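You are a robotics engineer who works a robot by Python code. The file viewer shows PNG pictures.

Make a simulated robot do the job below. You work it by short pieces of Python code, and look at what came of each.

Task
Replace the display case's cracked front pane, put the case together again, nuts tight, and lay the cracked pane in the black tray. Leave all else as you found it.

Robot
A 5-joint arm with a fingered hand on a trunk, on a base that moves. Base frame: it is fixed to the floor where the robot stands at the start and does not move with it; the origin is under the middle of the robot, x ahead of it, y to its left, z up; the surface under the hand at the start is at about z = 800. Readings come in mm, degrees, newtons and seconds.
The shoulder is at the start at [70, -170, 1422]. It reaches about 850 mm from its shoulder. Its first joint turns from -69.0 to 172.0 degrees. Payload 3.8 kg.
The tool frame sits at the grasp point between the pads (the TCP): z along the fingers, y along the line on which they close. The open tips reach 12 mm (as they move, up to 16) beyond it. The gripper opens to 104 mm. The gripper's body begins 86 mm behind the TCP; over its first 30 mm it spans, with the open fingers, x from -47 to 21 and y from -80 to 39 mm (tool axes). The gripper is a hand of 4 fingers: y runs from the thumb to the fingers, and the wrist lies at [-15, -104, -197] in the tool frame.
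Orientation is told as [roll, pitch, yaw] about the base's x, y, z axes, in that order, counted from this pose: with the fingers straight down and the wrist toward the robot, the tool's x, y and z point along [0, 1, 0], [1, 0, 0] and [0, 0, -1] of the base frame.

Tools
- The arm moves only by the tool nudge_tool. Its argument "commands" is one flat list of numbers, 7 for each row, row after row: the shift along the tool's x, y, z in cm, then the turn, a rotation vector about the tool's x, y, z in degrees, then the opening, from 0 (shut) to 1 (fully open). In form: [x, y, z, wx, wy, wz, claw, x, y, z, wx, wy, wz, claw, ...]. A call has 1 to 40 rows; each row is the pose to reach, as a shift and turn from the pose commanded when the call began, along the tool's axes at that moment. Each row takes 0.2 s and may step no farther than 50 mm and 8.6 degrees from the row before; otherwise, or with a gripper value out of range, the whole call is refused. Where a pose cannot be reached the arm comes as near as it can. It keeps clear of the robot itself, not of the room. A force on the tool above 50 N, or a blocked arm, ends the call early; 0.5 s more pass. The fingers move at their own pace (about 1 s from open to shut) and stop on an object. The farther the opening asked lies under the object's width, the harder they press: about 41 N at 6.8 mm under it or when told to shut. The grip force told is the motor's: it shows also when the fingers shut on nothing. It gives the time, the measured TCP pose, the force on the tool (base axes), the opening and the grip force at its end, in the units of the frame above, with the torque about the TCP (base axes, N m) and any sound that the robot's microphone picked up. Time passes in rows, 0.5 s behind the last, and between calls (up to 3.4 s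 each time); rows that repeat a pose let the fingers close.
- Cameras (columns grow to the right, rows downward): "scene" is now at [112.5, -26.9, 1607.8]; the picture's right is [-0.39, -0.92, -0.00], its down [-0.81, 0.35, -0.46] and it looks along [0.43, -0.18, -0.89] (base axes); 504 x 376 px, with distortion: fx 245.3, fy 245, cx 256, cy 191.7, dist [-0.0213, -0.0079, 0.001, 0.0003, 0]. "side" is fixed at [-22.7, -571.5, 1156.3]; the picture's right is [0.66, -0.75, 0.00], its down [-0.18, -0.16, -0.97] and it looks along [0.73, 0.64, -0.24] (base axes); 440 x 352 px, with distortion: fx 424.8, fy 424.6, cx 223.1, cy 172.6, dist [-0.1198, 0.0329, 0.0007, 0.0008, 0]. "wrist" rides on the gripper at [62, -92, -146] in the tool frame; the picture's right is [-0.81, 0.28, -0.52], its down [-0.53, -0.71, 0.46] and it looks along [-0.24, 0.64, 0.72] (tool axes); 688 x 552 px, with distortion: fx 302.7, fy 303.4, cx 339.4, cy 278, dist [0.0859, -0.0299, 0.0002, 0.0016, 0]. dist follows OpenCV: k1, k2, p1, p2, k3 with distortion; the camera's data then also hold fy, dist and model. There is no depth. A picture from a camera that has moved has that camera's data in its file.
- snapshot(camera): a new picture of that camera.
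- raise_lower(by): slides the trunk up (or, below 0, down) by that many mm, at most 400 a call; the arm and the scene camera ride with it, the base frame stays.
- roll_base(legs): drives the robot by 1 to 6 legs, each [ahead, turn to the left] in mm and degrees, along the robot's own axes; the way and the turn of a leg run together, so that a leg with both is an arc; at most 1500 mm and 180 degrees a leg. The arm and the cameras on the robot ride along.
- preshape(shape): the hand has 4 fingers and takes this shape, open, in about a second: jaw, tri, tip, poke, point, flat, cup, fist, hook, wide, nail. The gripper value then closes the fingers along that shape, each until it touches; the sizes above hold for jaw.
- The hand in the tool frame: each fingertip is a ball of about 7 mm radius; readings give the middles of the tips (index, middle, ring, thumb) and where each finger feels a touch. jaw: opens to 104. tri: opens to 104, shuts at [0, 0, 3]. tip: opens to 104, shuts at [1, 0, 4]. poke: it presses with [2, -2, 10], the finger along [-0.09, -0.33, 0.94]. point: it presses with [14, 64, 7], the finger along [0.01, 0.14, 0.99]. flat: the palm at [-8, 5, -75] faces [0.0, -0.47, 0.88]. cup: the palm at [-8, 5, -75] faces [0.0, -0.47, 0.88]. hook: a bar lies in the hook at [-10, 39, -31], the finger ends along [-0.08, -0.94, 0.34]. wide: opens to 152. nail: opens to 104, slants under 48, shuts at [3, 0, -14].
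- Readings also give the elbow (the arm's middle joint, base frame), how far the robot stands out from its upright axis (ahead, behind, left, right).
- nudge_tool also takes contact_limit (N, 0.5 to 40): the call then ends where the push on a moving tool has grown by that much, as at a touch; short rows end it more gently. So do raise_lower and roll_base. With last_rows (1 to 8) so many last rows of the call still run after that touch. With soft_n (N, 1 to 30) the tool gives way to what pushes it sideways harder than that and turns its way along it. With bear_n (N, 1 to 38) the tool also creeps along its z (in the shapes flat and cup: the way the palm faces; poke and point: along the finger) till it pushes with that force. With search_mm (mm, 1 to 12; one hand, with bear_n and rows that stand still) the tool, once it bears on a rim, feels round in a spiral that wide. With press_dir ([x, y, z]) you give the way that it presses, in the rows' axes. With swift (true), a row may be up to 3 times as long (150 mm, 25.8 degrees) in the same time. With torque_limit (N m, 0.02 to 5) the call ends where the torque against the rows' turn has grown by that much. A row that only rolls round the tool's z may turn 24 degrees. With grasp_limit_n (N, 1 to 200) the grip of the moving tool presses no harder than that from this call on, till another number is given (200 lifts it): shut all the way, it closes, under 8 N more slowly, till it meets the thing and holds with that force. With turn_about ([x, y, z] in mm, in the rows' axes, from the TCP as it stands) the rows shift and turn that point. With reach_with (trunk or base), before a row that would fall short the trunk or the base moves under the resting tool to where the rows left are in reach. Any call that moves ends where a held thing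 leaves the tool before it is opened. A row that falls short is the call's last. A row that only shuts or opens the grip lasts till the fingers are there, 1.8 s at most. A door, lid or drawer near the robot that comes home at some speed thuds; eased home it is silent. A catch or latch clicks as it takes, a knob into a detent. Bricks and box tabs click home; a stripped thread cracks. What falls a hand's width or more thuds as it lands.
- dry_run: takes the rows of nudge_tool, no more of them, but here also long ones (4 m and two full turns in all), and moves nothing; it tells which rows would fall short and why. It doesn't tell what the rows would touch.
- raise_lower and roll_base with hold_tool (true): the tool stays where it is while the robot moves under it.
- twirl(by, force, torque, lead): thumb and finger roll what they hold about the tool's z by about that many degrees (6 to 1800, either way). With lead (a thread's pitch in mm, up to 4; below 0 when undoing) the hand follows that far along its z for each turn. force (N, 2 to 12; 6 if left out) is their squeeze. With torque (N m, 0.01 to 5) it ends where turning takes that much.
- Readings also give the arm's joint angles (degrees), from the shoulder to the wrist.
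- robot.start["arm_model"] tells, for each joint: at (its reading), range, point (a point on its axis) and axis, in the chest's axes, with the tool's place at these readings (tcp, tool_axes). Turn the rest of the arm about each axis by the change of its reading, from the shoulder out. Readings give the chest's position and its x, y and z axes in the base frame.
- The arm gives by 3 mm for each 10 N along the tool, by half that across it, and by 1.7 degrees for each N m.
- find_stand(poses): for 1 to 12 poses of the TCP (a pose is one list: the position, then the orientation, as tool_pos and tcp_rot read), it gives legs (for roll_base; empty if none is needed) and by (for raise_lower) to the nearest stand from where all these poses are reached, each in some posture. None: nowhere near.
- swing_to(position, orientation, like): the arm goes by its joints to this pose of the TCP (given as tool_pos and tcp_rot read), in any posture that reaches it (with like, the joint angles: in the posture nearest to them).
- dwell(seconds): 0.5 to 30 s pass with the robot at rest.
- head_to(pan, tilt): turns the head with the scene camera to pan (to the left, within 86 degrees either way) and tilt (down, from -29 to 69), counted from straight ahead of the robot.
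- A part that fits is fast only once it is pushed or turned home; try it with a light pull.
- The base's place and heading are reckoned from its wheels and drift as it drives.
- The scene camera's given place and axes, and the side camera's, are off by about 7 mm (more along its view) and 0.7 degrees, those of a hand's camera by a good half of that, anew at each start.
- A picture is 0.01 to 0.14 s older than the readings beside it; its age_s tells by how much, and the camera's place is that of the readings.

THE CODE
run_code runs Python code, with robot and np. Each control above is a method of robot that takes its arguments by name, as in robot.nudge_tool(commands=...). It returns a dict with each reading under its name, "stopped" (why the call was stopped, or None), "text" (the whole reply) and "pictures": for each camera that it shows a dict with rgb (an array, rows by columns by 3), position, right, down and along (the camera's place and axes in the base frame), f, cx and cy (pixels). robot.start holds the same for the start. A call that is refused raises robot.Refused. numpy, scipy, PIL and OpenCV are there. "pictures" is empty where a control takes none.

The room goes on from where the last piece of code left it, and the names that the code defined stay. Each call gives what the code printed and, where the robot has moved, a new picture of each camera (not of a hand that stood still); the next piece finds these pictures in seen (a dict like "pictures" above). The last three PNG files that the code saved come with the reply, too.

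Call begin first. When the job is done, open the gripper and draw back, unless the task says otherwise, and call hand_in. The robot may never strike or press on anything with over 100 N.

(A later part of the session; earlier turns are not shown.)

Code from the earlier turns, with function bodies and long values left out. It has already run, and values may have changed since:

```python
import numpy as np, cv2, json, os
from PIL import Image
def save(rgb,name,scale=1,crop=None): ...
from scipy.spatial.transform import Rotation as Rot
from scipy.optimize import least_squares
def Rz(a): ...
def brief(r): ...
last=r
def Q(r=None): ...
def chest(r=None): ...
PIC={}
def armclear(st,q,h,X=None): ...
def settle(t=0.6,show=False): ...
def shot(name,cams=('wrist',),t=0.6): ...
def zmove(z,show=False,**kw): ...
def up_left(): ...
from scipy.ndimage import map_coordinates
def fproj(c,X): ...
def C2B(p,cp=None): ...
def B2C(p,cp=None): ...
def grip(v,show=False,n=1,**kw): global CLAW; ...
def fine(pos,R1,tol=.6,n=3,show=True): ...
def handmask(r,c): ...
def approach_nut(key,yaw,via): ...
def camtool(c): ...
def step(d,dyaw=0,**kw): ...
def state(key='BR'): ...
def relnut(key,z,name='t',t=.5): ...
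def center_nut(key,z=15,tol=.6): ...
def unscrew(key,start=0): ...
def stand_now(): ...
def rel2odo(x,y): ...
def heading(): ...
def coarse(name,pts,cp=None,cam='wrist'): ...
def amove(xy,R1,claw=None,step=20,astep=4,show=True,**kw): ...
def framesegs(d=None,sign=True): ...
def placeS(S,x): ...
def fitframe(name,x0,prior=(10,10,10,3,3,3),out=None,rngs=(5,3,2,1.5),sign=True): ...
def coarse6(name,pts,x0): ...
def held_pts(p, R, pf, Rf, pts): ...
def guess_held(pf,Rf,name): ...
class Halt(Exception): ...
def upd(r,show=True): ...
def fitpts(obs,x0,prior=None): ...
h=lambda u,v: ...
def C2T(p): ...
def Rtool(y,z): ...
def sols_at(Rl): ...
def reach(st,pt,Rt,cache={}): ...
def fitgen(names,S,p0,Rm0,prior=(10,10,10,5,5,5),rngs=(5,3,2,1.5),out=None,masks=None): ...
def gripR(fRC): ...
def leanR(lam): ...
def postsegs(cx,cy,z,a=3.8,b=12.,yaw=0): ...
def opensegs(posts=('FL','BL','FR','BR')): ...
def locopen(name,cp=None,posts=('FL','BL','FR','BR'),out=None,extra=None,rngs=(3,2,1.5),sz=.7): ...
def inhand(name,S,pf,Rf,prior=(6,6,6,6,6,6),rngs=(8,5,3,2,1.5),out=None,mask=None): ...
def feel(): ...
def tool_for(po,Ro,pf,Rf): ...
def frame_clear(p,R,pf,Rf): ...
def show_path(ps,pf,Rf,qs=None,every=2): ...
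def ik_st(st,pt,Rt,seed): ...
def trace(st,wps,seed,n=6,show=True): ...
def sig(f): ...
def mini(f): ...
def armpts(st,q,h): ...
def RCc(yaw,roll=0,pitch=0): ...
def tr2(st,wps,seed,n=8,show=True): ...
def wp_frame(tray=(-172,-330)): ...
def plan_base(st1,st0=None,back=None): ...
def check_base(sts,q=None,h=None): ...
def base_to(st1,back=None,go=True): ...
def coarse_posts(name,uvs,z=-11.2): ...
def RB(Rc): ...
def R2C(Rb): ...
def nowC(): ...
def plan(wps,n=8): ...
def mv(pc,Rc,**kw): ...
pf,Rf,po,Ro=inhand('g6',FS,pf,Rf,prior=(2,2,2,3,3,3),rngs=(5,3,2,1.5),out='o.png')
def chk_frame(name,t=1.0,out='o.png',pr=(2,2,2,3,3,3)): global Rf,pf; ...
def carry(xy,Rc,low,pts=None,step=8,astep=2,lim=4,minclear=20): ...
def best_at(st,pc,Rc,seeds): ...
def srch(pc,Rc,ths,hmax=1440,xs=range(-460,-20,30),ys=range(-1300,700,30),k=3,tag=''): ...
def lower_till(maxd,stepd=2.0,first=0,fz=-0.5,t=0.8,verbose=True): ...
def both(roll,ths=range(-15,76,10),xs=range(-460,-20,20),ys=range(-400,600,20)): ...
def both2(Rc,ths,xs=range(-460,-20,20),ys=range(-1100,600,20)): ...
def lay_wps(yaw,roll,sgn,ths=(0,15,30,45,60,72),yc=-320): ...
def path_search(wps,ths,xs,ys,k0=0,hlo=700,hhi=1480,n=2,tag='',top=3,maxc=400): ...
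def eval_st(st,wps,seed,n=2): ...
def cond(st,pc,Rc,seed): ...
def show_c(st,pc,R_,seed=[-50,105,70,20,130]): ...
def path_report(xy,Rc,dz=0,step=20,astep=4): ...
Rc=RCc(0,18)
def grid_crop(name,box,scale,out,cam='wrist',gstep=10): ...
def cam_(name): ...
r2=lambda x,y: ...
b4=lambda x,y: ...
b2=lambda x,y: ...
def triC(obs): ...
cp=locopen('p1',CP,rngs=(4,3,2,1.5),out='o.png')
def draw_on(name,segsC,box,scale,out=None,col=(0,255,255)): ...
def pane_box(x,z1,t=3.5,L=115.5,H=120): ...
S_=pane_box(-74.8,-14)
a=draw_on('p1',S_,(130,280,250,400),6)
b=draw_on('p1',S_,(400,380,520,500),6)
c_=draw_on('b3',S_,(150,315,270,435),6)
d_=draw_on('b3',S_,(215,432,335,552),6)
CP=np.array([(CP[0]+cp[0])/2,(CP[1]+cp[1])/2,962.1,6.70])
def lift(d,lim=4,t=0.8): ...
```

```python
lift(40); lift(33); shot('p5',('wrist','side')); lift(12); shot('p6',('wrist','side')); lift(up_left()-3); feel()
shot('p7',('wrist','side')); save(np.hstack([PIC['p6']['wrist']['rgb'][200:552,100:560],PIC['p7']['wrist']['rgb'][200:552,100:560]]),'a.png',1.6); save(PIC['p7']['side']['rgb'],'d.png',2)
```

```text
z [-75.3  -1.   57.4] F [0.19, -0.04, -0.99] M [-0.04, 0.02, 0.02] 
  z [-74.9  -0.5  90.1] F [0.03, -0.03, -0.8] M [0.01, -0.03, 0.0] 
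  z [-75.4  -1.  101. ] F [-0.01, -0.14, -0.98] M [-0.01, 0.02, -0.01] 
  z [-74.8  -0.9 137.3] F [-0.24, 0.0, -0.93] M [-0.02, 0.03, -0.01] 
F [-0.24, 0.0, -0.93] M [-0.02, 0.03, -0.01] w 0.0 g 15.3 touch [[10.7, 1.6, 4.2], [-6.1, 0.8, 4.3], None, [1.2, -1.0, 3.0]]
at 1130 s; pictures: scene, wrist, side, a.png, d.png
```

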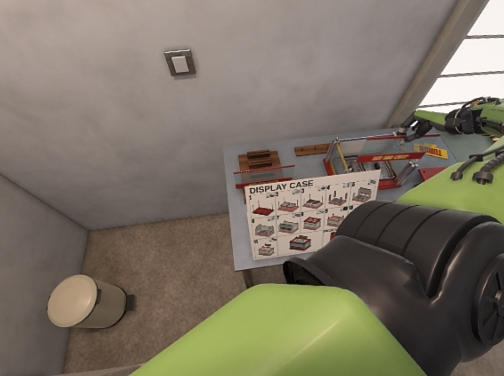

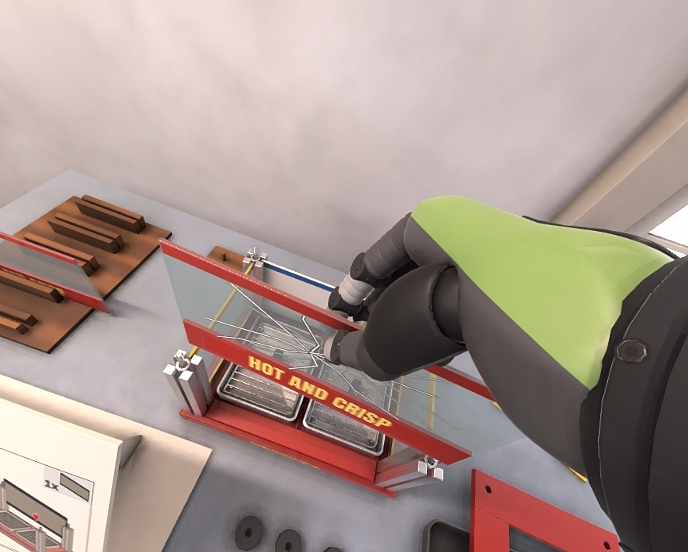

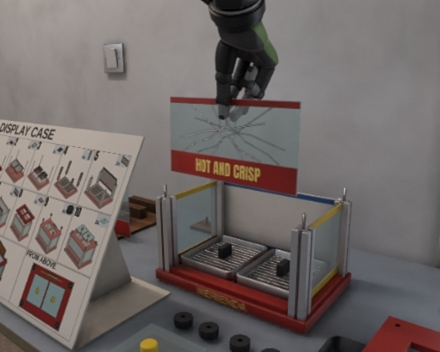

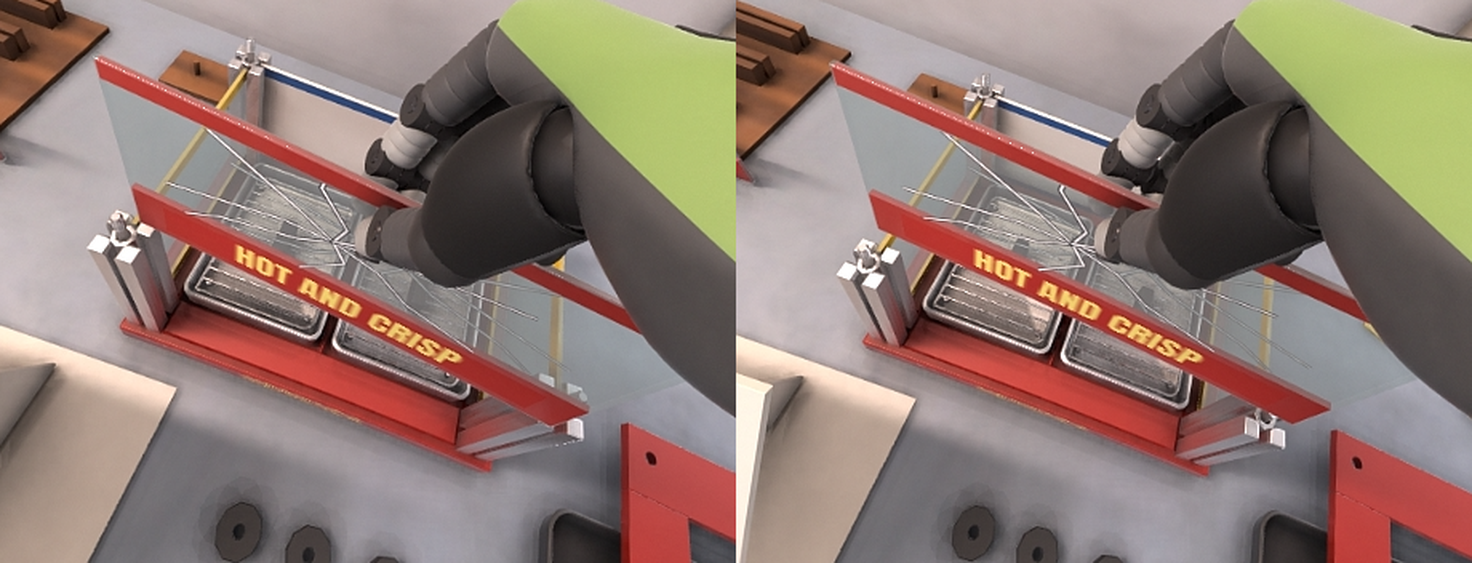

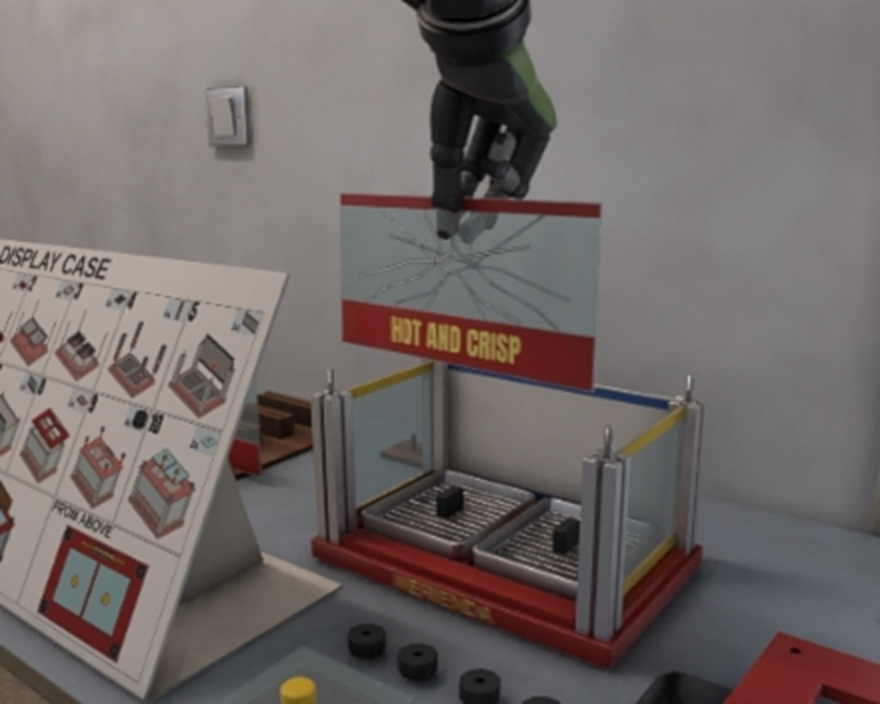

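```python
def panesegs(h1=10,h2=86,H=120,L=115.5,t=3.2):
    f=-t/2
    return np.array([[(t/2,-L,0),(t/2,L,0)],[(f,-L,-h1),(f,L,-h1)],[(f,-L,-h2),(f,L,-h2)],[(f,-L,-H),(f,L,-H)],
                     [(f,L,0),(f,L,-h1)],[(f,L,-h2),(f,L,-H)],[(f,-L,-h2),(f,-L,-H)],[(f,L,-h1),(f,L,-h2)],[(f,-L,-h1),(f,-L,-h2)]],float)
def tcp_at(name): return camtool(PIC[name]['wrist'])
zg=B2C(tcp_at('p3')[0])[2]; print(zg)
ims=[]
for nm_ in ('p3','p4','p5'):
    dz=B2C(tcp_at(nm_)[0])[2]-zg
    S_=panesegs()+[-74.8,0,-14+dz]
    ims.append(np.hstack([draw_on(nm_,S_,(130,230,270,390),4),draw_on(nm_,S_,(380,340,520,500),4)]))
Image.fromarray(np.vstack(ims)).save('a.png')
```

```text
-29.44015851038023
at 1130 s; pictures: a.png
```

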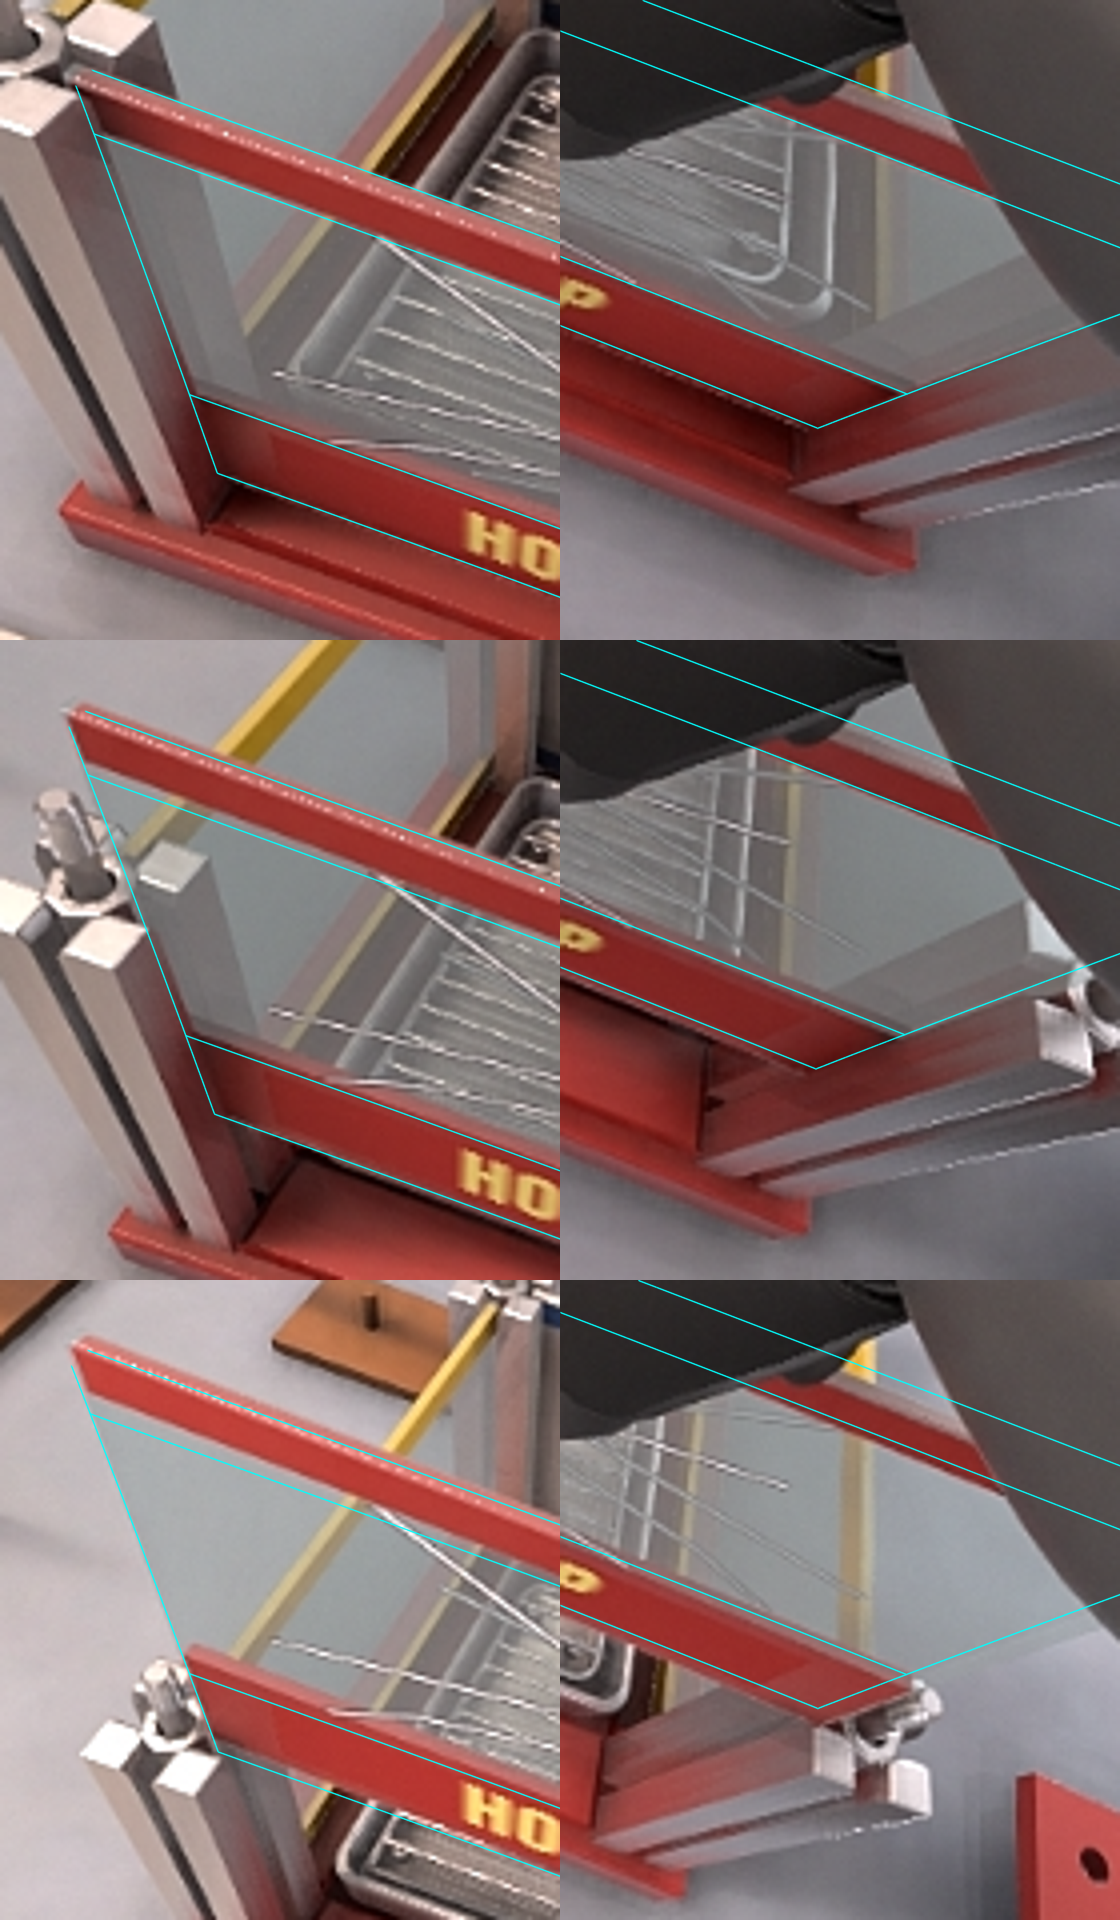

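```python
def sample_edges(c,S,rng,mask=None,thr=6,ds=4.0,chan=None):
    img=cv2.GaussianBlur(c['rgb'].astype(np.float32),(0,0),0.5)
    if chan is not None: img=chan(img)[...,None]
    H_,W_=img.shape[:2]; out=[]
    s=np.arange(-rng-.75,rng+.76,.125)
    for i,(a,b) in enumerate(S):
        n_=max(1,min(50,int(np.linalg.norm(b-a)/ds))); t=(np.arange(n_)+.5)/n_
        X=a+(b-a)*t[:,None]; uv=fproj(c,X); d=fproj(c,X+(b-a)*1e-3)-uv; nn=np.c_[d[:,1],-d[:,0]]; nn/=np.linalg.norm(nn,axis=1,keepdims=True)+1e-12
        q=uv[:,None]+s[None,:,None]*nn[:,None]
        pr=np.stack([map_coordinates(img[...,k],[q[...,1],q[...,0]],order=1,mode='nearest') for k in range(img.shape[2])],-1)
        g=np.linalg.norm(pr[:,12:]-pr[:,:-12],axis=-1); ss=s[6:-6]
        k=(g*np.exp(-.5*(ss/(1.5*rng))**2)).argmax(1); gm=g[np.arange(n_),k]
        ok=(gm>thr)&(k>0)&(k<len(ss)-1)&(uv[:,0]>4)&(uv[:,0]<W_-5)&(uv[:,1]>4)&(uv[:,1]<H_-5)
        if mask is not None: ok&=mask[np.clip(uv[:,1],0,H_-1).astype(int),np.clip(uv[:,0],0,W_-1).astype(int)]==0
        for j in np.where(ok)[0]: out.append((i,t[j],*(uv[j]+ss[k[j]]*nn[j]),*nn[j]))
    return np.array(out).reshape(-1,6)
def mvfit(views,x0,prior,rngs=(3,2,1.5,1.2),thr=8,fs=0.4):
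    # views: list of (cam, segs_fn(x)->odometry segments, mask)
    x=np.array(x0,float); x0=x.copy(); prior=np.array(prior,float)
    for rng in rngs:
        E_=[sample_edges(c,fn(x),rng,m,thr) for c,fn,m in views]
        def f(x):
            r_=[]
            for (c,fn,m),e in zip(views,E_):
                if len(e)==0: continue
                S=fn(x); i=e[:,0].astype(int); X=S[i,0]+(S[i,1]-S[i,0])*e[:,1:2]
                r_.append(((fproj(c,X)-e[:,2:4])*e[:,4:6]).sum(1))
            return np.concatenate(r_+[(x-x0)/prior*0.5])
        s=least_squares(f,x,loss='soft_l1',f_scale=fs,max_nfev=30); x=s.x
    n_=sum(len(e) for e in E_)
    cov=np.linalg.inv(s.jac.T@s.jac)*0.4**2
    return x,np.median(np.abs(s.fun[:n_])),E_,np.sqrt(np.diag(cov))
def panesegs(h1=10,h2=86,H=121,L=115.5,t=3.2,sides=(1,-1)):
    f=-t/2
    S=[[(t/2,-L,0),(t/2,L,0)],[(f,-L,-h1),(f,L,-h1)],[(t/2,-L,-h2),(t/2,L,-h2)],[(f,-L,-H),(f,L,-H)]]
    for s_ in sides: S+=[[(f,s_*L,0),(f,s_*L,-h1)],[(f,s_*L,-h2),(f,s_*L,-H)]]
    return np.array(S,float)
def putS(S,p,Rm): return S@Rm.T+p
def spare_fn(x,keep=None):
    S=panesegs(*x[6:11]); S=S if keep is None else S[keep]
    return C2B(putS(S,x[:3],Rot.from_rotvec(np.radians(x[3:6])).as_matrix()).reshape(-1,3)).reshape(-1,2,3)
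hm=lambda n: handmask(PIC[n]['r'],cam_(n))
views=[(cam_(n),spare_fn,hm(n)) for n in ('b2','b3','b4','r1','p1','p4','p7')]
x,med,E_,sd=mvfit(views,[0,420.5,-34.5,0,0,0,10,86,121,115.5,3.2],[2,2,2,1,2,1,2,3,3,2,.5]); print(x,med,sd)
SPARE=x.copy()
Image.fromarray(np.hstack([draw_on('b3',B2C(spare_fn(x).reshape(-1,3)).reshape(-1,2,3),(50,60,180,260),5),draw_on('p7',B2C(spare_fn(x).reshape(-1,3)).reshape(-1,2,3),(0,180,130,380),5)])).save('a.png')
draw_on('r1',B2C(spare_fn(x).reshape(-1,3)).reshape(-1,2,3),(130,370,410,510),5,'b.png');
```

```text
[  2.15 423.62 -37.73  -0.69   1.69  -0.14  12.86  84.2  117.34 116.84  -0.36] 0.29195245393383484 [0.08 0.31 0.34 0.11 0.06 0.03 0.32 0.29 0.45 0.18 0.1 ]
at 1130 s; pictures: a.png, b.png
```

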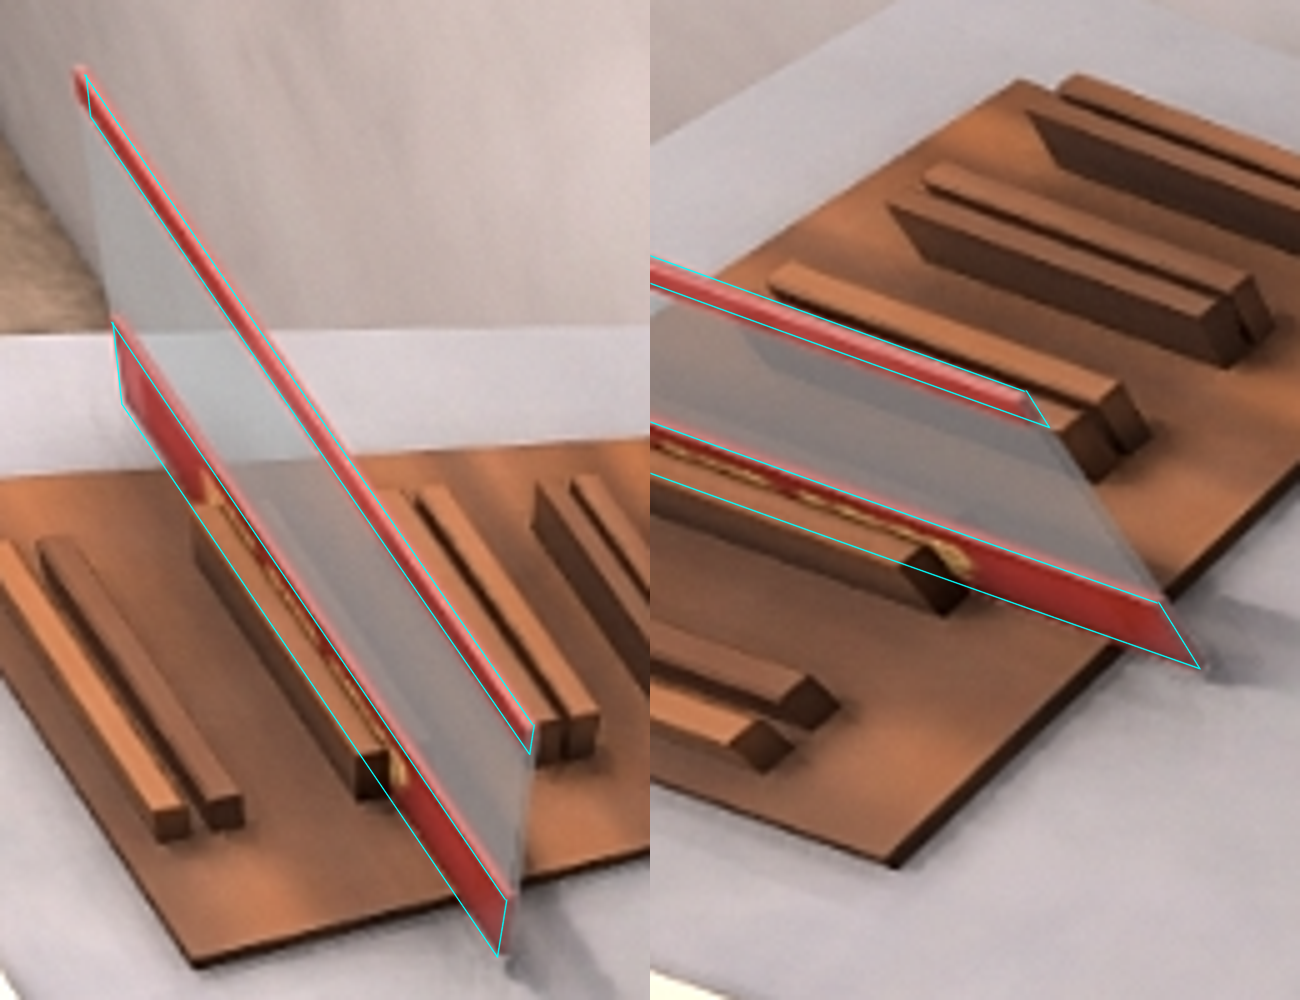

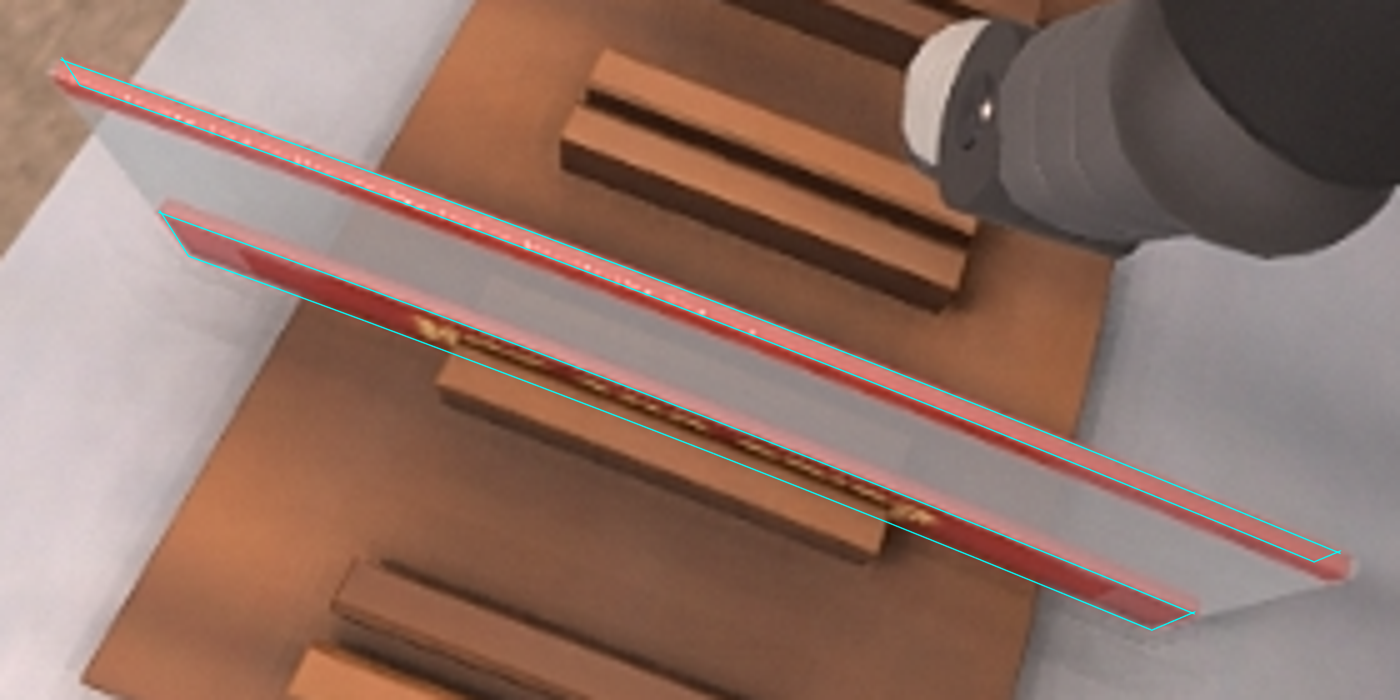

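```python
def panesegs(h1=10,h2=86,H=121,L=115.5,t=3.2):
    f=-t/2
    S=[[(t/2,-L,0),(t/2,L,0)],[(f,-L,0),(f,L,0)],[(f,-L,-h1),(f,L,-h1)],[(f,-L,-h2),(f,L,-h2)],[(f,-L,-H),(f,L,-H)]]
    for s_ in (1,-1): S+=[[(f,s_*L,0),(f,s_*L,-h1)],[(f,s_*L,-h2),(f,s_*L,-H)]]
    return np.array(S,float)
def mk(name,k):
    p,R=tcp_at(name)
    pin=p+R@[0,0.3,3.4]
    def fn(x):
        S=panesegs(*x[:5]); v=x[5+6*k:11+6*k]
        Rm=Rz(CP[3])@Rot.from_rotvec(np.radians(v[3:])).as_matrix()
        return putS(S-[v[0],v[1],-18.6+v[2]],pin,Rm)
    return fn
nms=('p3','p4','p5','p6','p7')
views=[(cam_(n),mk(n,k),hm(n)) for k,n in enumerate(nms)]
x0=np.r_[10,86,121,115.5,3.2,[0,0,0,0,0,0],[0,0,0,0,0,0],[0,0,0,0,0,-1],[0,0,0,0,0,-4],[0,0,0,0,0,-4]]
pr=np.r_[2,3,3,2,.3,[.3,1,1,.3,.3,.3],[.3,1,1,.5,.5,.5],[.3,2,2,2,2,2],[.3,2,2,4,4,4],[.3,2,2,4,4,4]]
x,med,E_,sd=mvfit(views,x0,pr,rngs=(3,2,1.5,1.2)); print(x[:5],med); print(x[5:].reshape(-1,6)); print(sd[:5],sd[-6:])
ims=[]
for k in (1,4):
    S_=B2C(views[k][1](x).reshape(-1,3)).reshape(-1,2,3)
    ims.append(np.hstack([draw_on(nms[k],S_,(130,230,270,390),5),draw_on(nms[k],S_,(380,340,520,500),5)]))
Image.fromarray(np.vstack(ims)).save('a.png')
```

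```text
[  9.15  85.09 120.79 116.6    0.  ] 0.10701932076389398
[[-0.41 -1.8   1.55  0.06  0.19 -0.23]
 [ 0.04  0.48  1.    0.87  0.65 -0.14]
 [ 1.78  1.74 -2.03  0.73 -0.31 -1.  ]
 [-0.03 -0.38  1.1   0.48  1.52 -5.14]
 [ 0.21  0.72  0.29 -0.55  1.82 -4.32]]
[0.06 0.35 0.58 0.3  0.04] [0.27 0.49 0.42 0.16 0.13 0.08]
at 1130 s; pictures: a.png
```

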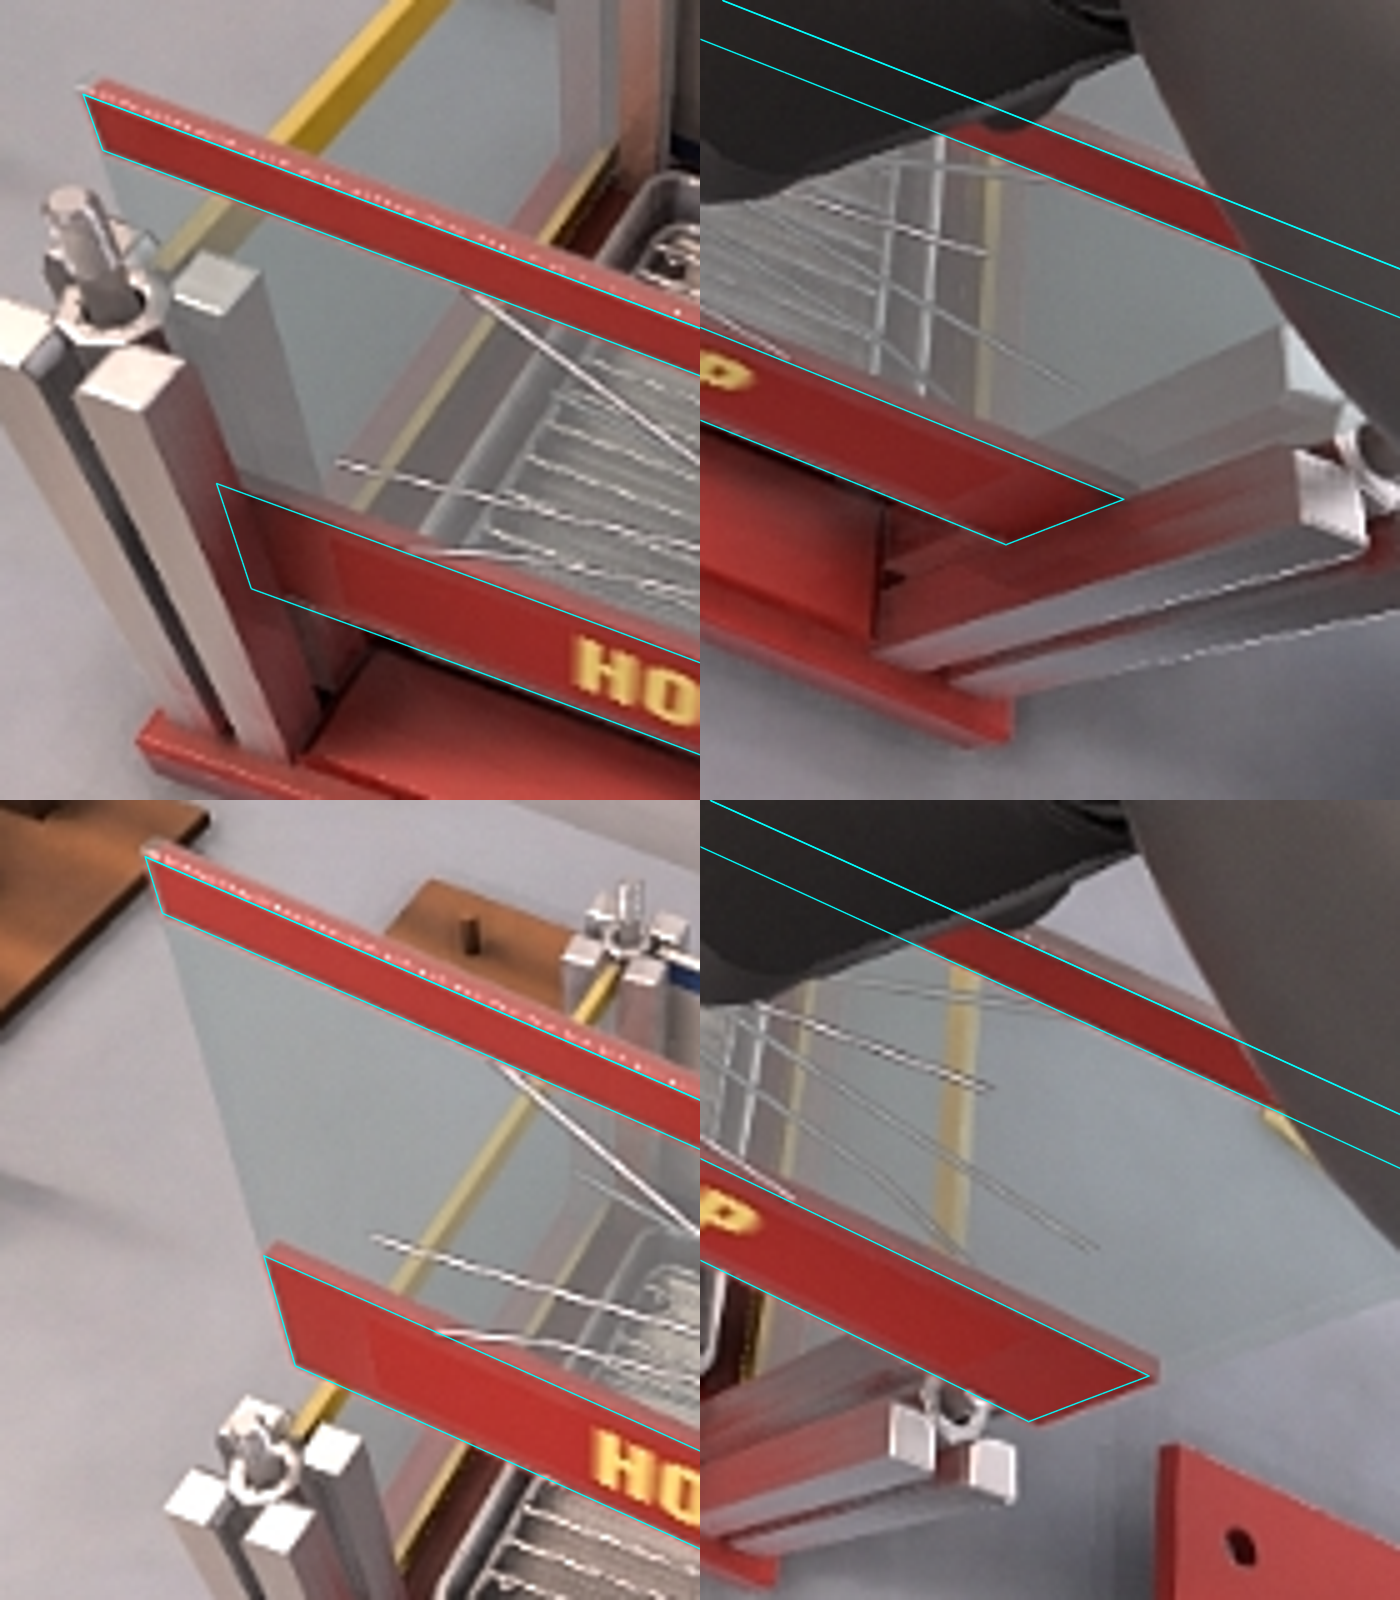

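```python
def panesegs(h1=9,h2=85,H=121,L=117.5,t=3.2):
    f=-1.6
    S=[[(f,-L,0),(f,L,0)],[(f,-L,-h1),(f,L,-h1)],[(f,-L,-h2),(f,L,-h2)],[(f,-L,-H),(f,L,-H)]]
    for s_ in (1,-1): S+=[[(f,s_*L,0),(f,s_*L,-h1)],[(f,s_*L,-h2),(f,s_*L,-H)],[(f,s_*L,-h2),(f,s_*L,-H)],[(f,s_*L,-h2),(f,s_*L,-H)]]
    return np.array(S,float)
def mk2(name,k):
    p,R=tcp_at(name); pin=p+R@[0,0.3,3.4]; keep=[0,1,2,3,4] if name in('p3','p4') else slice(None)
    def fn(x):
        S=panesegs(*x[:4])[keep]; v=x[4+6*k:10+6*k]
        Rm=Rz(CP[3])@Rot.from_rotvec(np.radians(v[3:])).as_matrix()
        return putS(S-[v[0],v[1],-18.6+v[2]],pin,Rm)
    return fn
nms=('p3','p4','p6','p7')
views=[(cam_(n),mk2(n,k),hm(n)) for k,n in enumerate(nms)]
x0=np.r_[9,85,121,117.5,[0,0,0,0,0,0],[0,0,0,0,0,0],[0,0,0,0,1.5,-5],[0,0,0,0,1.5,-4.5]]
pr=np.r_[2,3,3,2,[.2,1,1,.3,.3,.3],[.2,1,1,.5,.5,.5],[.2,2,2,4,4,4],[.2,2,2,4,4,4]]
x,med,E_,sd=mvfit(views,x0,pr,rngs=(3,2,1.5,1.2)); print(x[:4],med); print(x[4:].reshape(-1,6)); print(sd[:4],sd[-6:])
PD=x[:4].copy(); PS=panesegs(*PD)
S_=B2C(views[3][1](x).reshape(-1,3)).reshape(-1,2,3)
Image.fromarray(np.hstack([draw_on('p7',S_,(130,230,270,390),5),draw_on('p7',S_,(380,340,520,500),5)])).save('a.png')
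PIN=np.array([0,0.3,3.4])
def fit_pane(name,out=None,rngs=(4,3,2,1.5,1.2),pr=(.2,3,3,4,4,4)):
    global pf,Rf
    p,R=tcp_at(name); Ro=R@Rf.T; pin_o=pf+Rf@PIN; pin_o[0]=0; pin=p+R@PIN
    def pose_(v): return Ro@Rot.from_rotvec(np.radians(v[3:])).as_matrix(),pin_o+v[:3]
    def fn(v):
        Rm,po=pose_(v); return putS(PS-po,pin,Rm)
    v,med,E_,sd=mvfit([(cam_(name),fn,hm(name))],np.zeros(6),pr,rngs=rngs)
    Rm,po=pose_(v); Rf=Rm.T@R; pf=po-Rf@PIN
    B_=B2C(putS(np.array([(0,PD[3],-PD[2]),(0,-PD[3],-PD[2]),(0,0,0)])-po,pin,Rm))
    print(name,'med',round(med,2),len(E_[0]),'pinch in pane',po.round(1),'tilt C',Rot.from_matrix(R2C(Rm)).as_rotvec(degrees=True),'bottom L',B_[0].round(1),'R',B_[1].round(1))
    if out: draw_on(name,B2C(fn(v).reshape(-1,3)).reshape(-1,2,3),(100,200,560,552),3,out)
    return B_,Rm
v=x[-6:]; Rm=Rz(CP[3])@Rot.from_rotvec(np.radians(v[3:])).as_matrix(); Rf=Rm.T@tcp_at('p7')[1]; pf=np.array([0,v[1],-18.6+v[2]])-Rf@PIN
fit_pane('p7'); fit_pane('p6');fit_pane('p7');
```

```text
[  9.04  84.06 119.36 116.19] 0.16859754408369043
[[-0.01 -1.58 -1.78  0.01 -0.04 -0.24]
 [-0.16 -0.   -1.18  0.66  0.56 -0.26]
 [ 0.18  0.72 -1.68  0.28  1.4  -5.25]
 [-0.31  1.64 -1.27 -0.5   1.79 -4.29]]
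[0.07 0.39 0.63 0.34] [0.26 0.43 0.4  0.16 0.12 0.08]
p7 med 0.1 188 pinch in pane [ -0.3   1.7 -19.9] tilt C [-0.47  1.79 -4.27] bottom L [-69.4 114.5  33.9] R [ -86.7 -117.2   36.1]
p6 med 0.09 193 pinch in pane [  0.2   0.9 -20.3] tilt C [ 0.34  1.39 -5.22] bottom L [-67.6 117.7  -0.6] R [ -88.8 -113.7   -1.7]
p7 med 0.09 188 pinch in pane [ -0.3   1.7 -19.9] tilt C [-0.46  1.79 -4.27] bottom L [-69.4 114.5  33.9] R [ -86.7 -117.2   36.1]
at 1130 s; pictures: a.png
```

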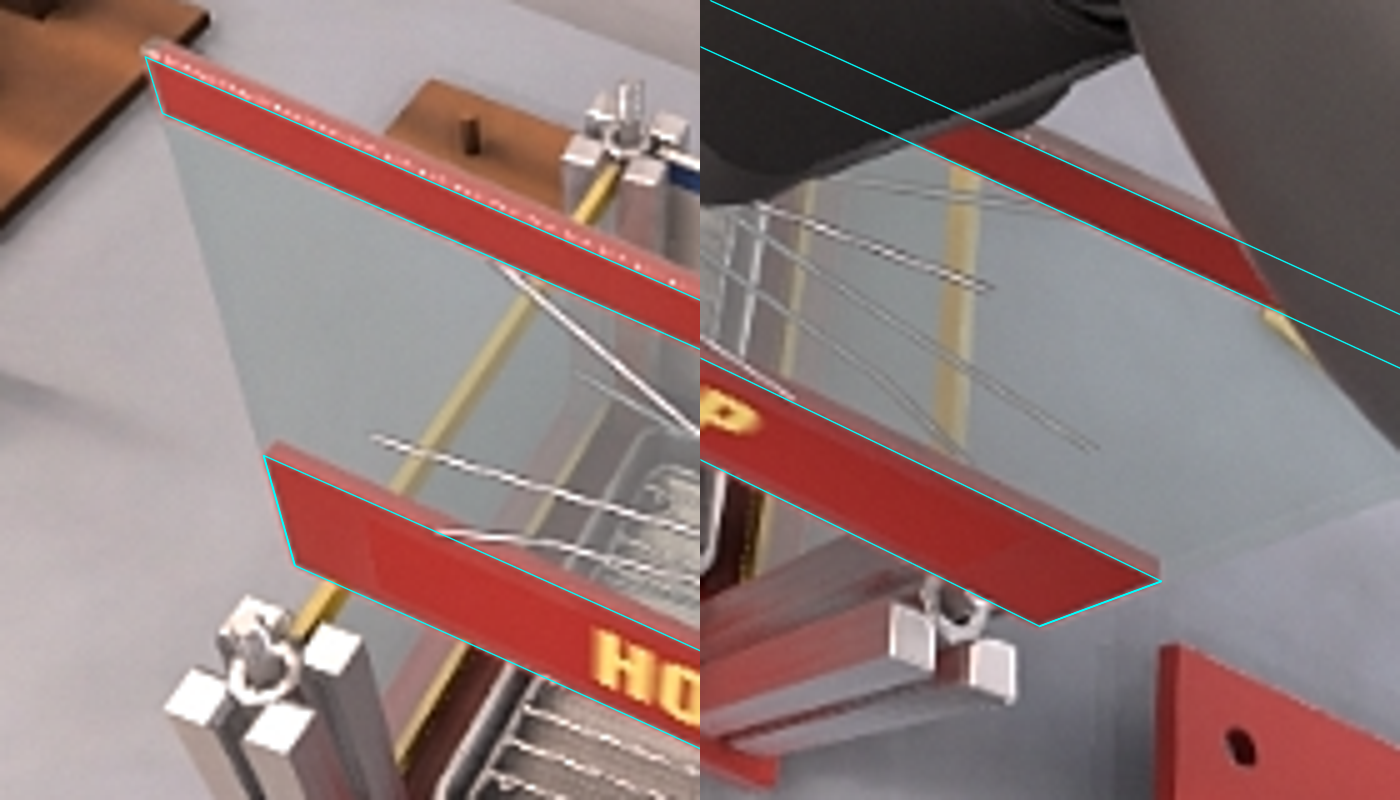

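```python
PB=np.array([(0,117,-120),(0,-117,-120)],float)
for xy in ((-30,0),): path_report(xy,Rf)
carry((-30,0),Rf,24,PB,step=10); path_report((30,150),Rf)
carry((30,150),Rf,30,PB,step=12); carry((51,300),Rf,30,PB,step=12); path_report((52,420),Rf); carry((52,420),Rf,30,PB,step=12)
shot('q1',('wrist','scene')); fit_pane('q1','o.png'); feel()
```

```text
path z 138.0 138.0 221.0 221.0 sheet [359. 218. 126. 177.  82.] mg 17 q [-48.  90.  34.  56. 119.]
at [-30.6   1.4 220.2] q [-48.  90.  34.  55. 119.] h 1486 F [0.06, -0.05, -1.22] w 0.0
path z 220.0 181.0 220.0 187.0 sheet [373. 221. 165. 215. 131.] mg 18 q [-48.  97.  64.  26. 126.]
at [ 31.4 150.  188.7] q [-48.  98.  64.  26. 126.] h 1486 F [0.11, -0.04, -0.82] w 0.0
at [ 49.4 298.8 211.9] q [-48. 112.  86.   3. 140.] h 1485 F [-0.03, 0.34, -0.79] w 0.0
path z 212.0 212.0 257.0 257.0 sheet [432. 256. 216. 259. 191.] mg 13 q [-48. 131.  97.  -7. 159.]
at [ 52.1 420.2 257. ] q [-48. 130.  97.  -7. 159.] h 1485 F [0.21, 0.04, -0.91] w 0.0
q1 med 0.12 137 pinch in pane [  0.5   8.4 -21.1] tilt C [ 0.19 -0.23  2.16] bottom L [ 46.7 530.1 155.9] R [ 55.4 297.9 155.1]
F [0.13, -0.16, -1.06] M [0.01, 0.01, 0.0] w 0.0 g 15.0 touch [[8.6, 1.4, 2.3], [-8.4, 0.7, 4.0], None, [0.4, -0.8, 1.7]]
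at 1157 s; pictures: scene, wrist, side, o.png
```

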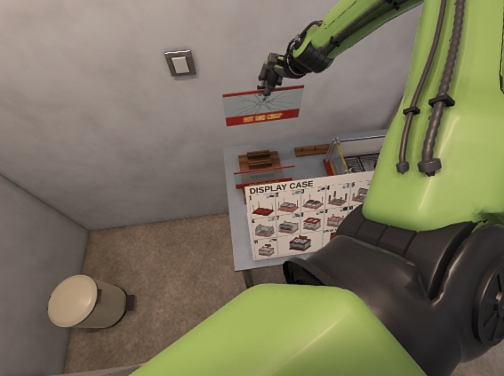

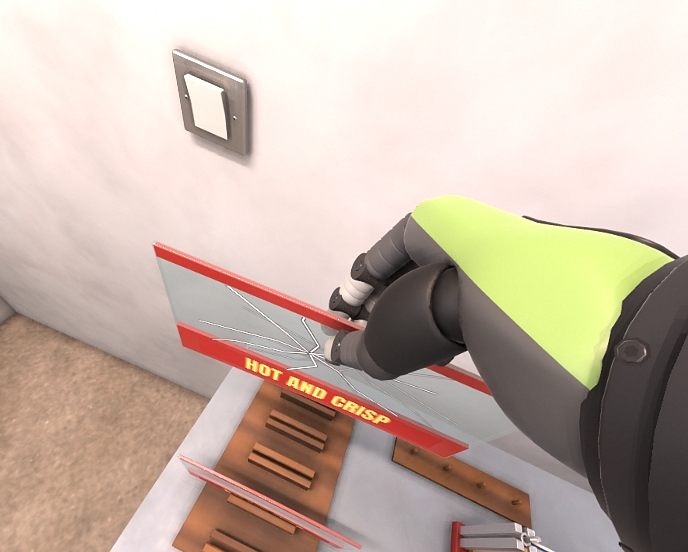

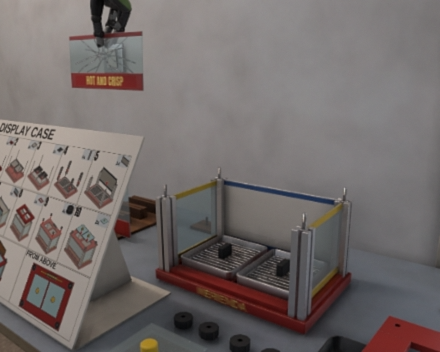

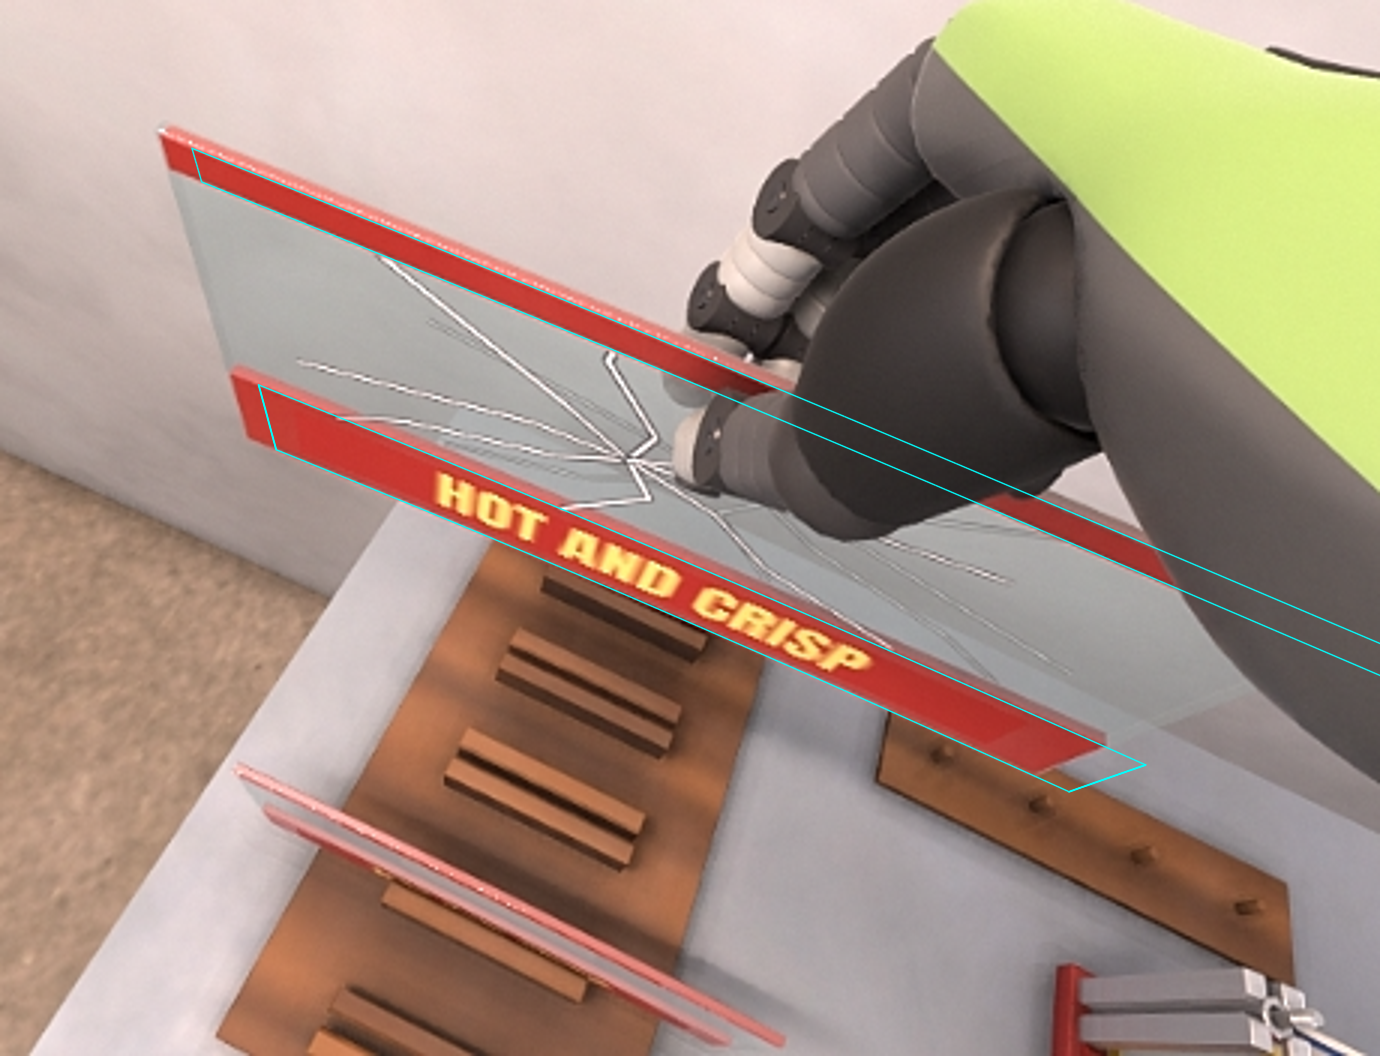

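```python
pf=np.array([0,0.5,-20.0])-Rf@PIN
fit_pane('q1',rngs=(3,2),pr=(.2,.5,3,4,4,4)); B_,Rm=fit_pane('q1',rngs=(5,3,2,1.2),pr=(.2,2,2,2,2,2))
def pane_target(pc_bottom,tilt=np.eye(3)):
    # tool pose (odometry) that puts the middle of the bottom edge at pc_bottom (C frame)
    Ro=RB(tilt); po=C2B(pc_bottom)-Ro@[0,0,-PD[2]]
    return po+Ro@pf,Ro@Rf
pt_,Rt_=pane_target([51.2,420.6,-110])
amove(pt_[:2],Rt_,step=8,astep=2); settle()
zmove(pt_[2]+60,contact_limit=3); settle(); print(armclear(stand_now(),Q(),chest()[0][2]).round())
shot('q2',('wrist','scene')); B_,Rm=fit_pane('q2','o.png',pr=(.2,1,1,3,3,3))
```

```text
q1 med 0.13 186 pinch in pane [ -0.6   1.3 -19.1] tilt C [ 0.9  -0.05  2.5 ] bottom L [ 46.5 538.4 155.4] R [ 56.6 306.3 151.8]
q1 med 0.08 186 pinch in pane [ -0.5   1.7 -19.2] tilt C [ 1.05 -0.08  2.58] bottom L [ 46.3 538.3 155.8] R [ 56.8 306.2 151.6]
t 1158.2 pos [503.2, 257.8, 1206.5] rot [17.9, -1.7, 8.3] F [-0.1, 0.1, -0.6] w 0.0 g 15.1 q [-50.4, 132.3, 97.4, -11.2, 162.7] h 1485.1 base [-196.6, 266.6, 33.8]  
[287. 113. 109. 125. 133.]
q2 med 0.07 185 pinch in pane [ -0.4   1.4 -18.9] tilt C [ 0.1  -0.07  0.47] bottom L [ 51.1 537.6 -51.3] R [ 53.  305.3 -51.7]
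at 1172 s; pictures: scene, wrist, side, o.png
```

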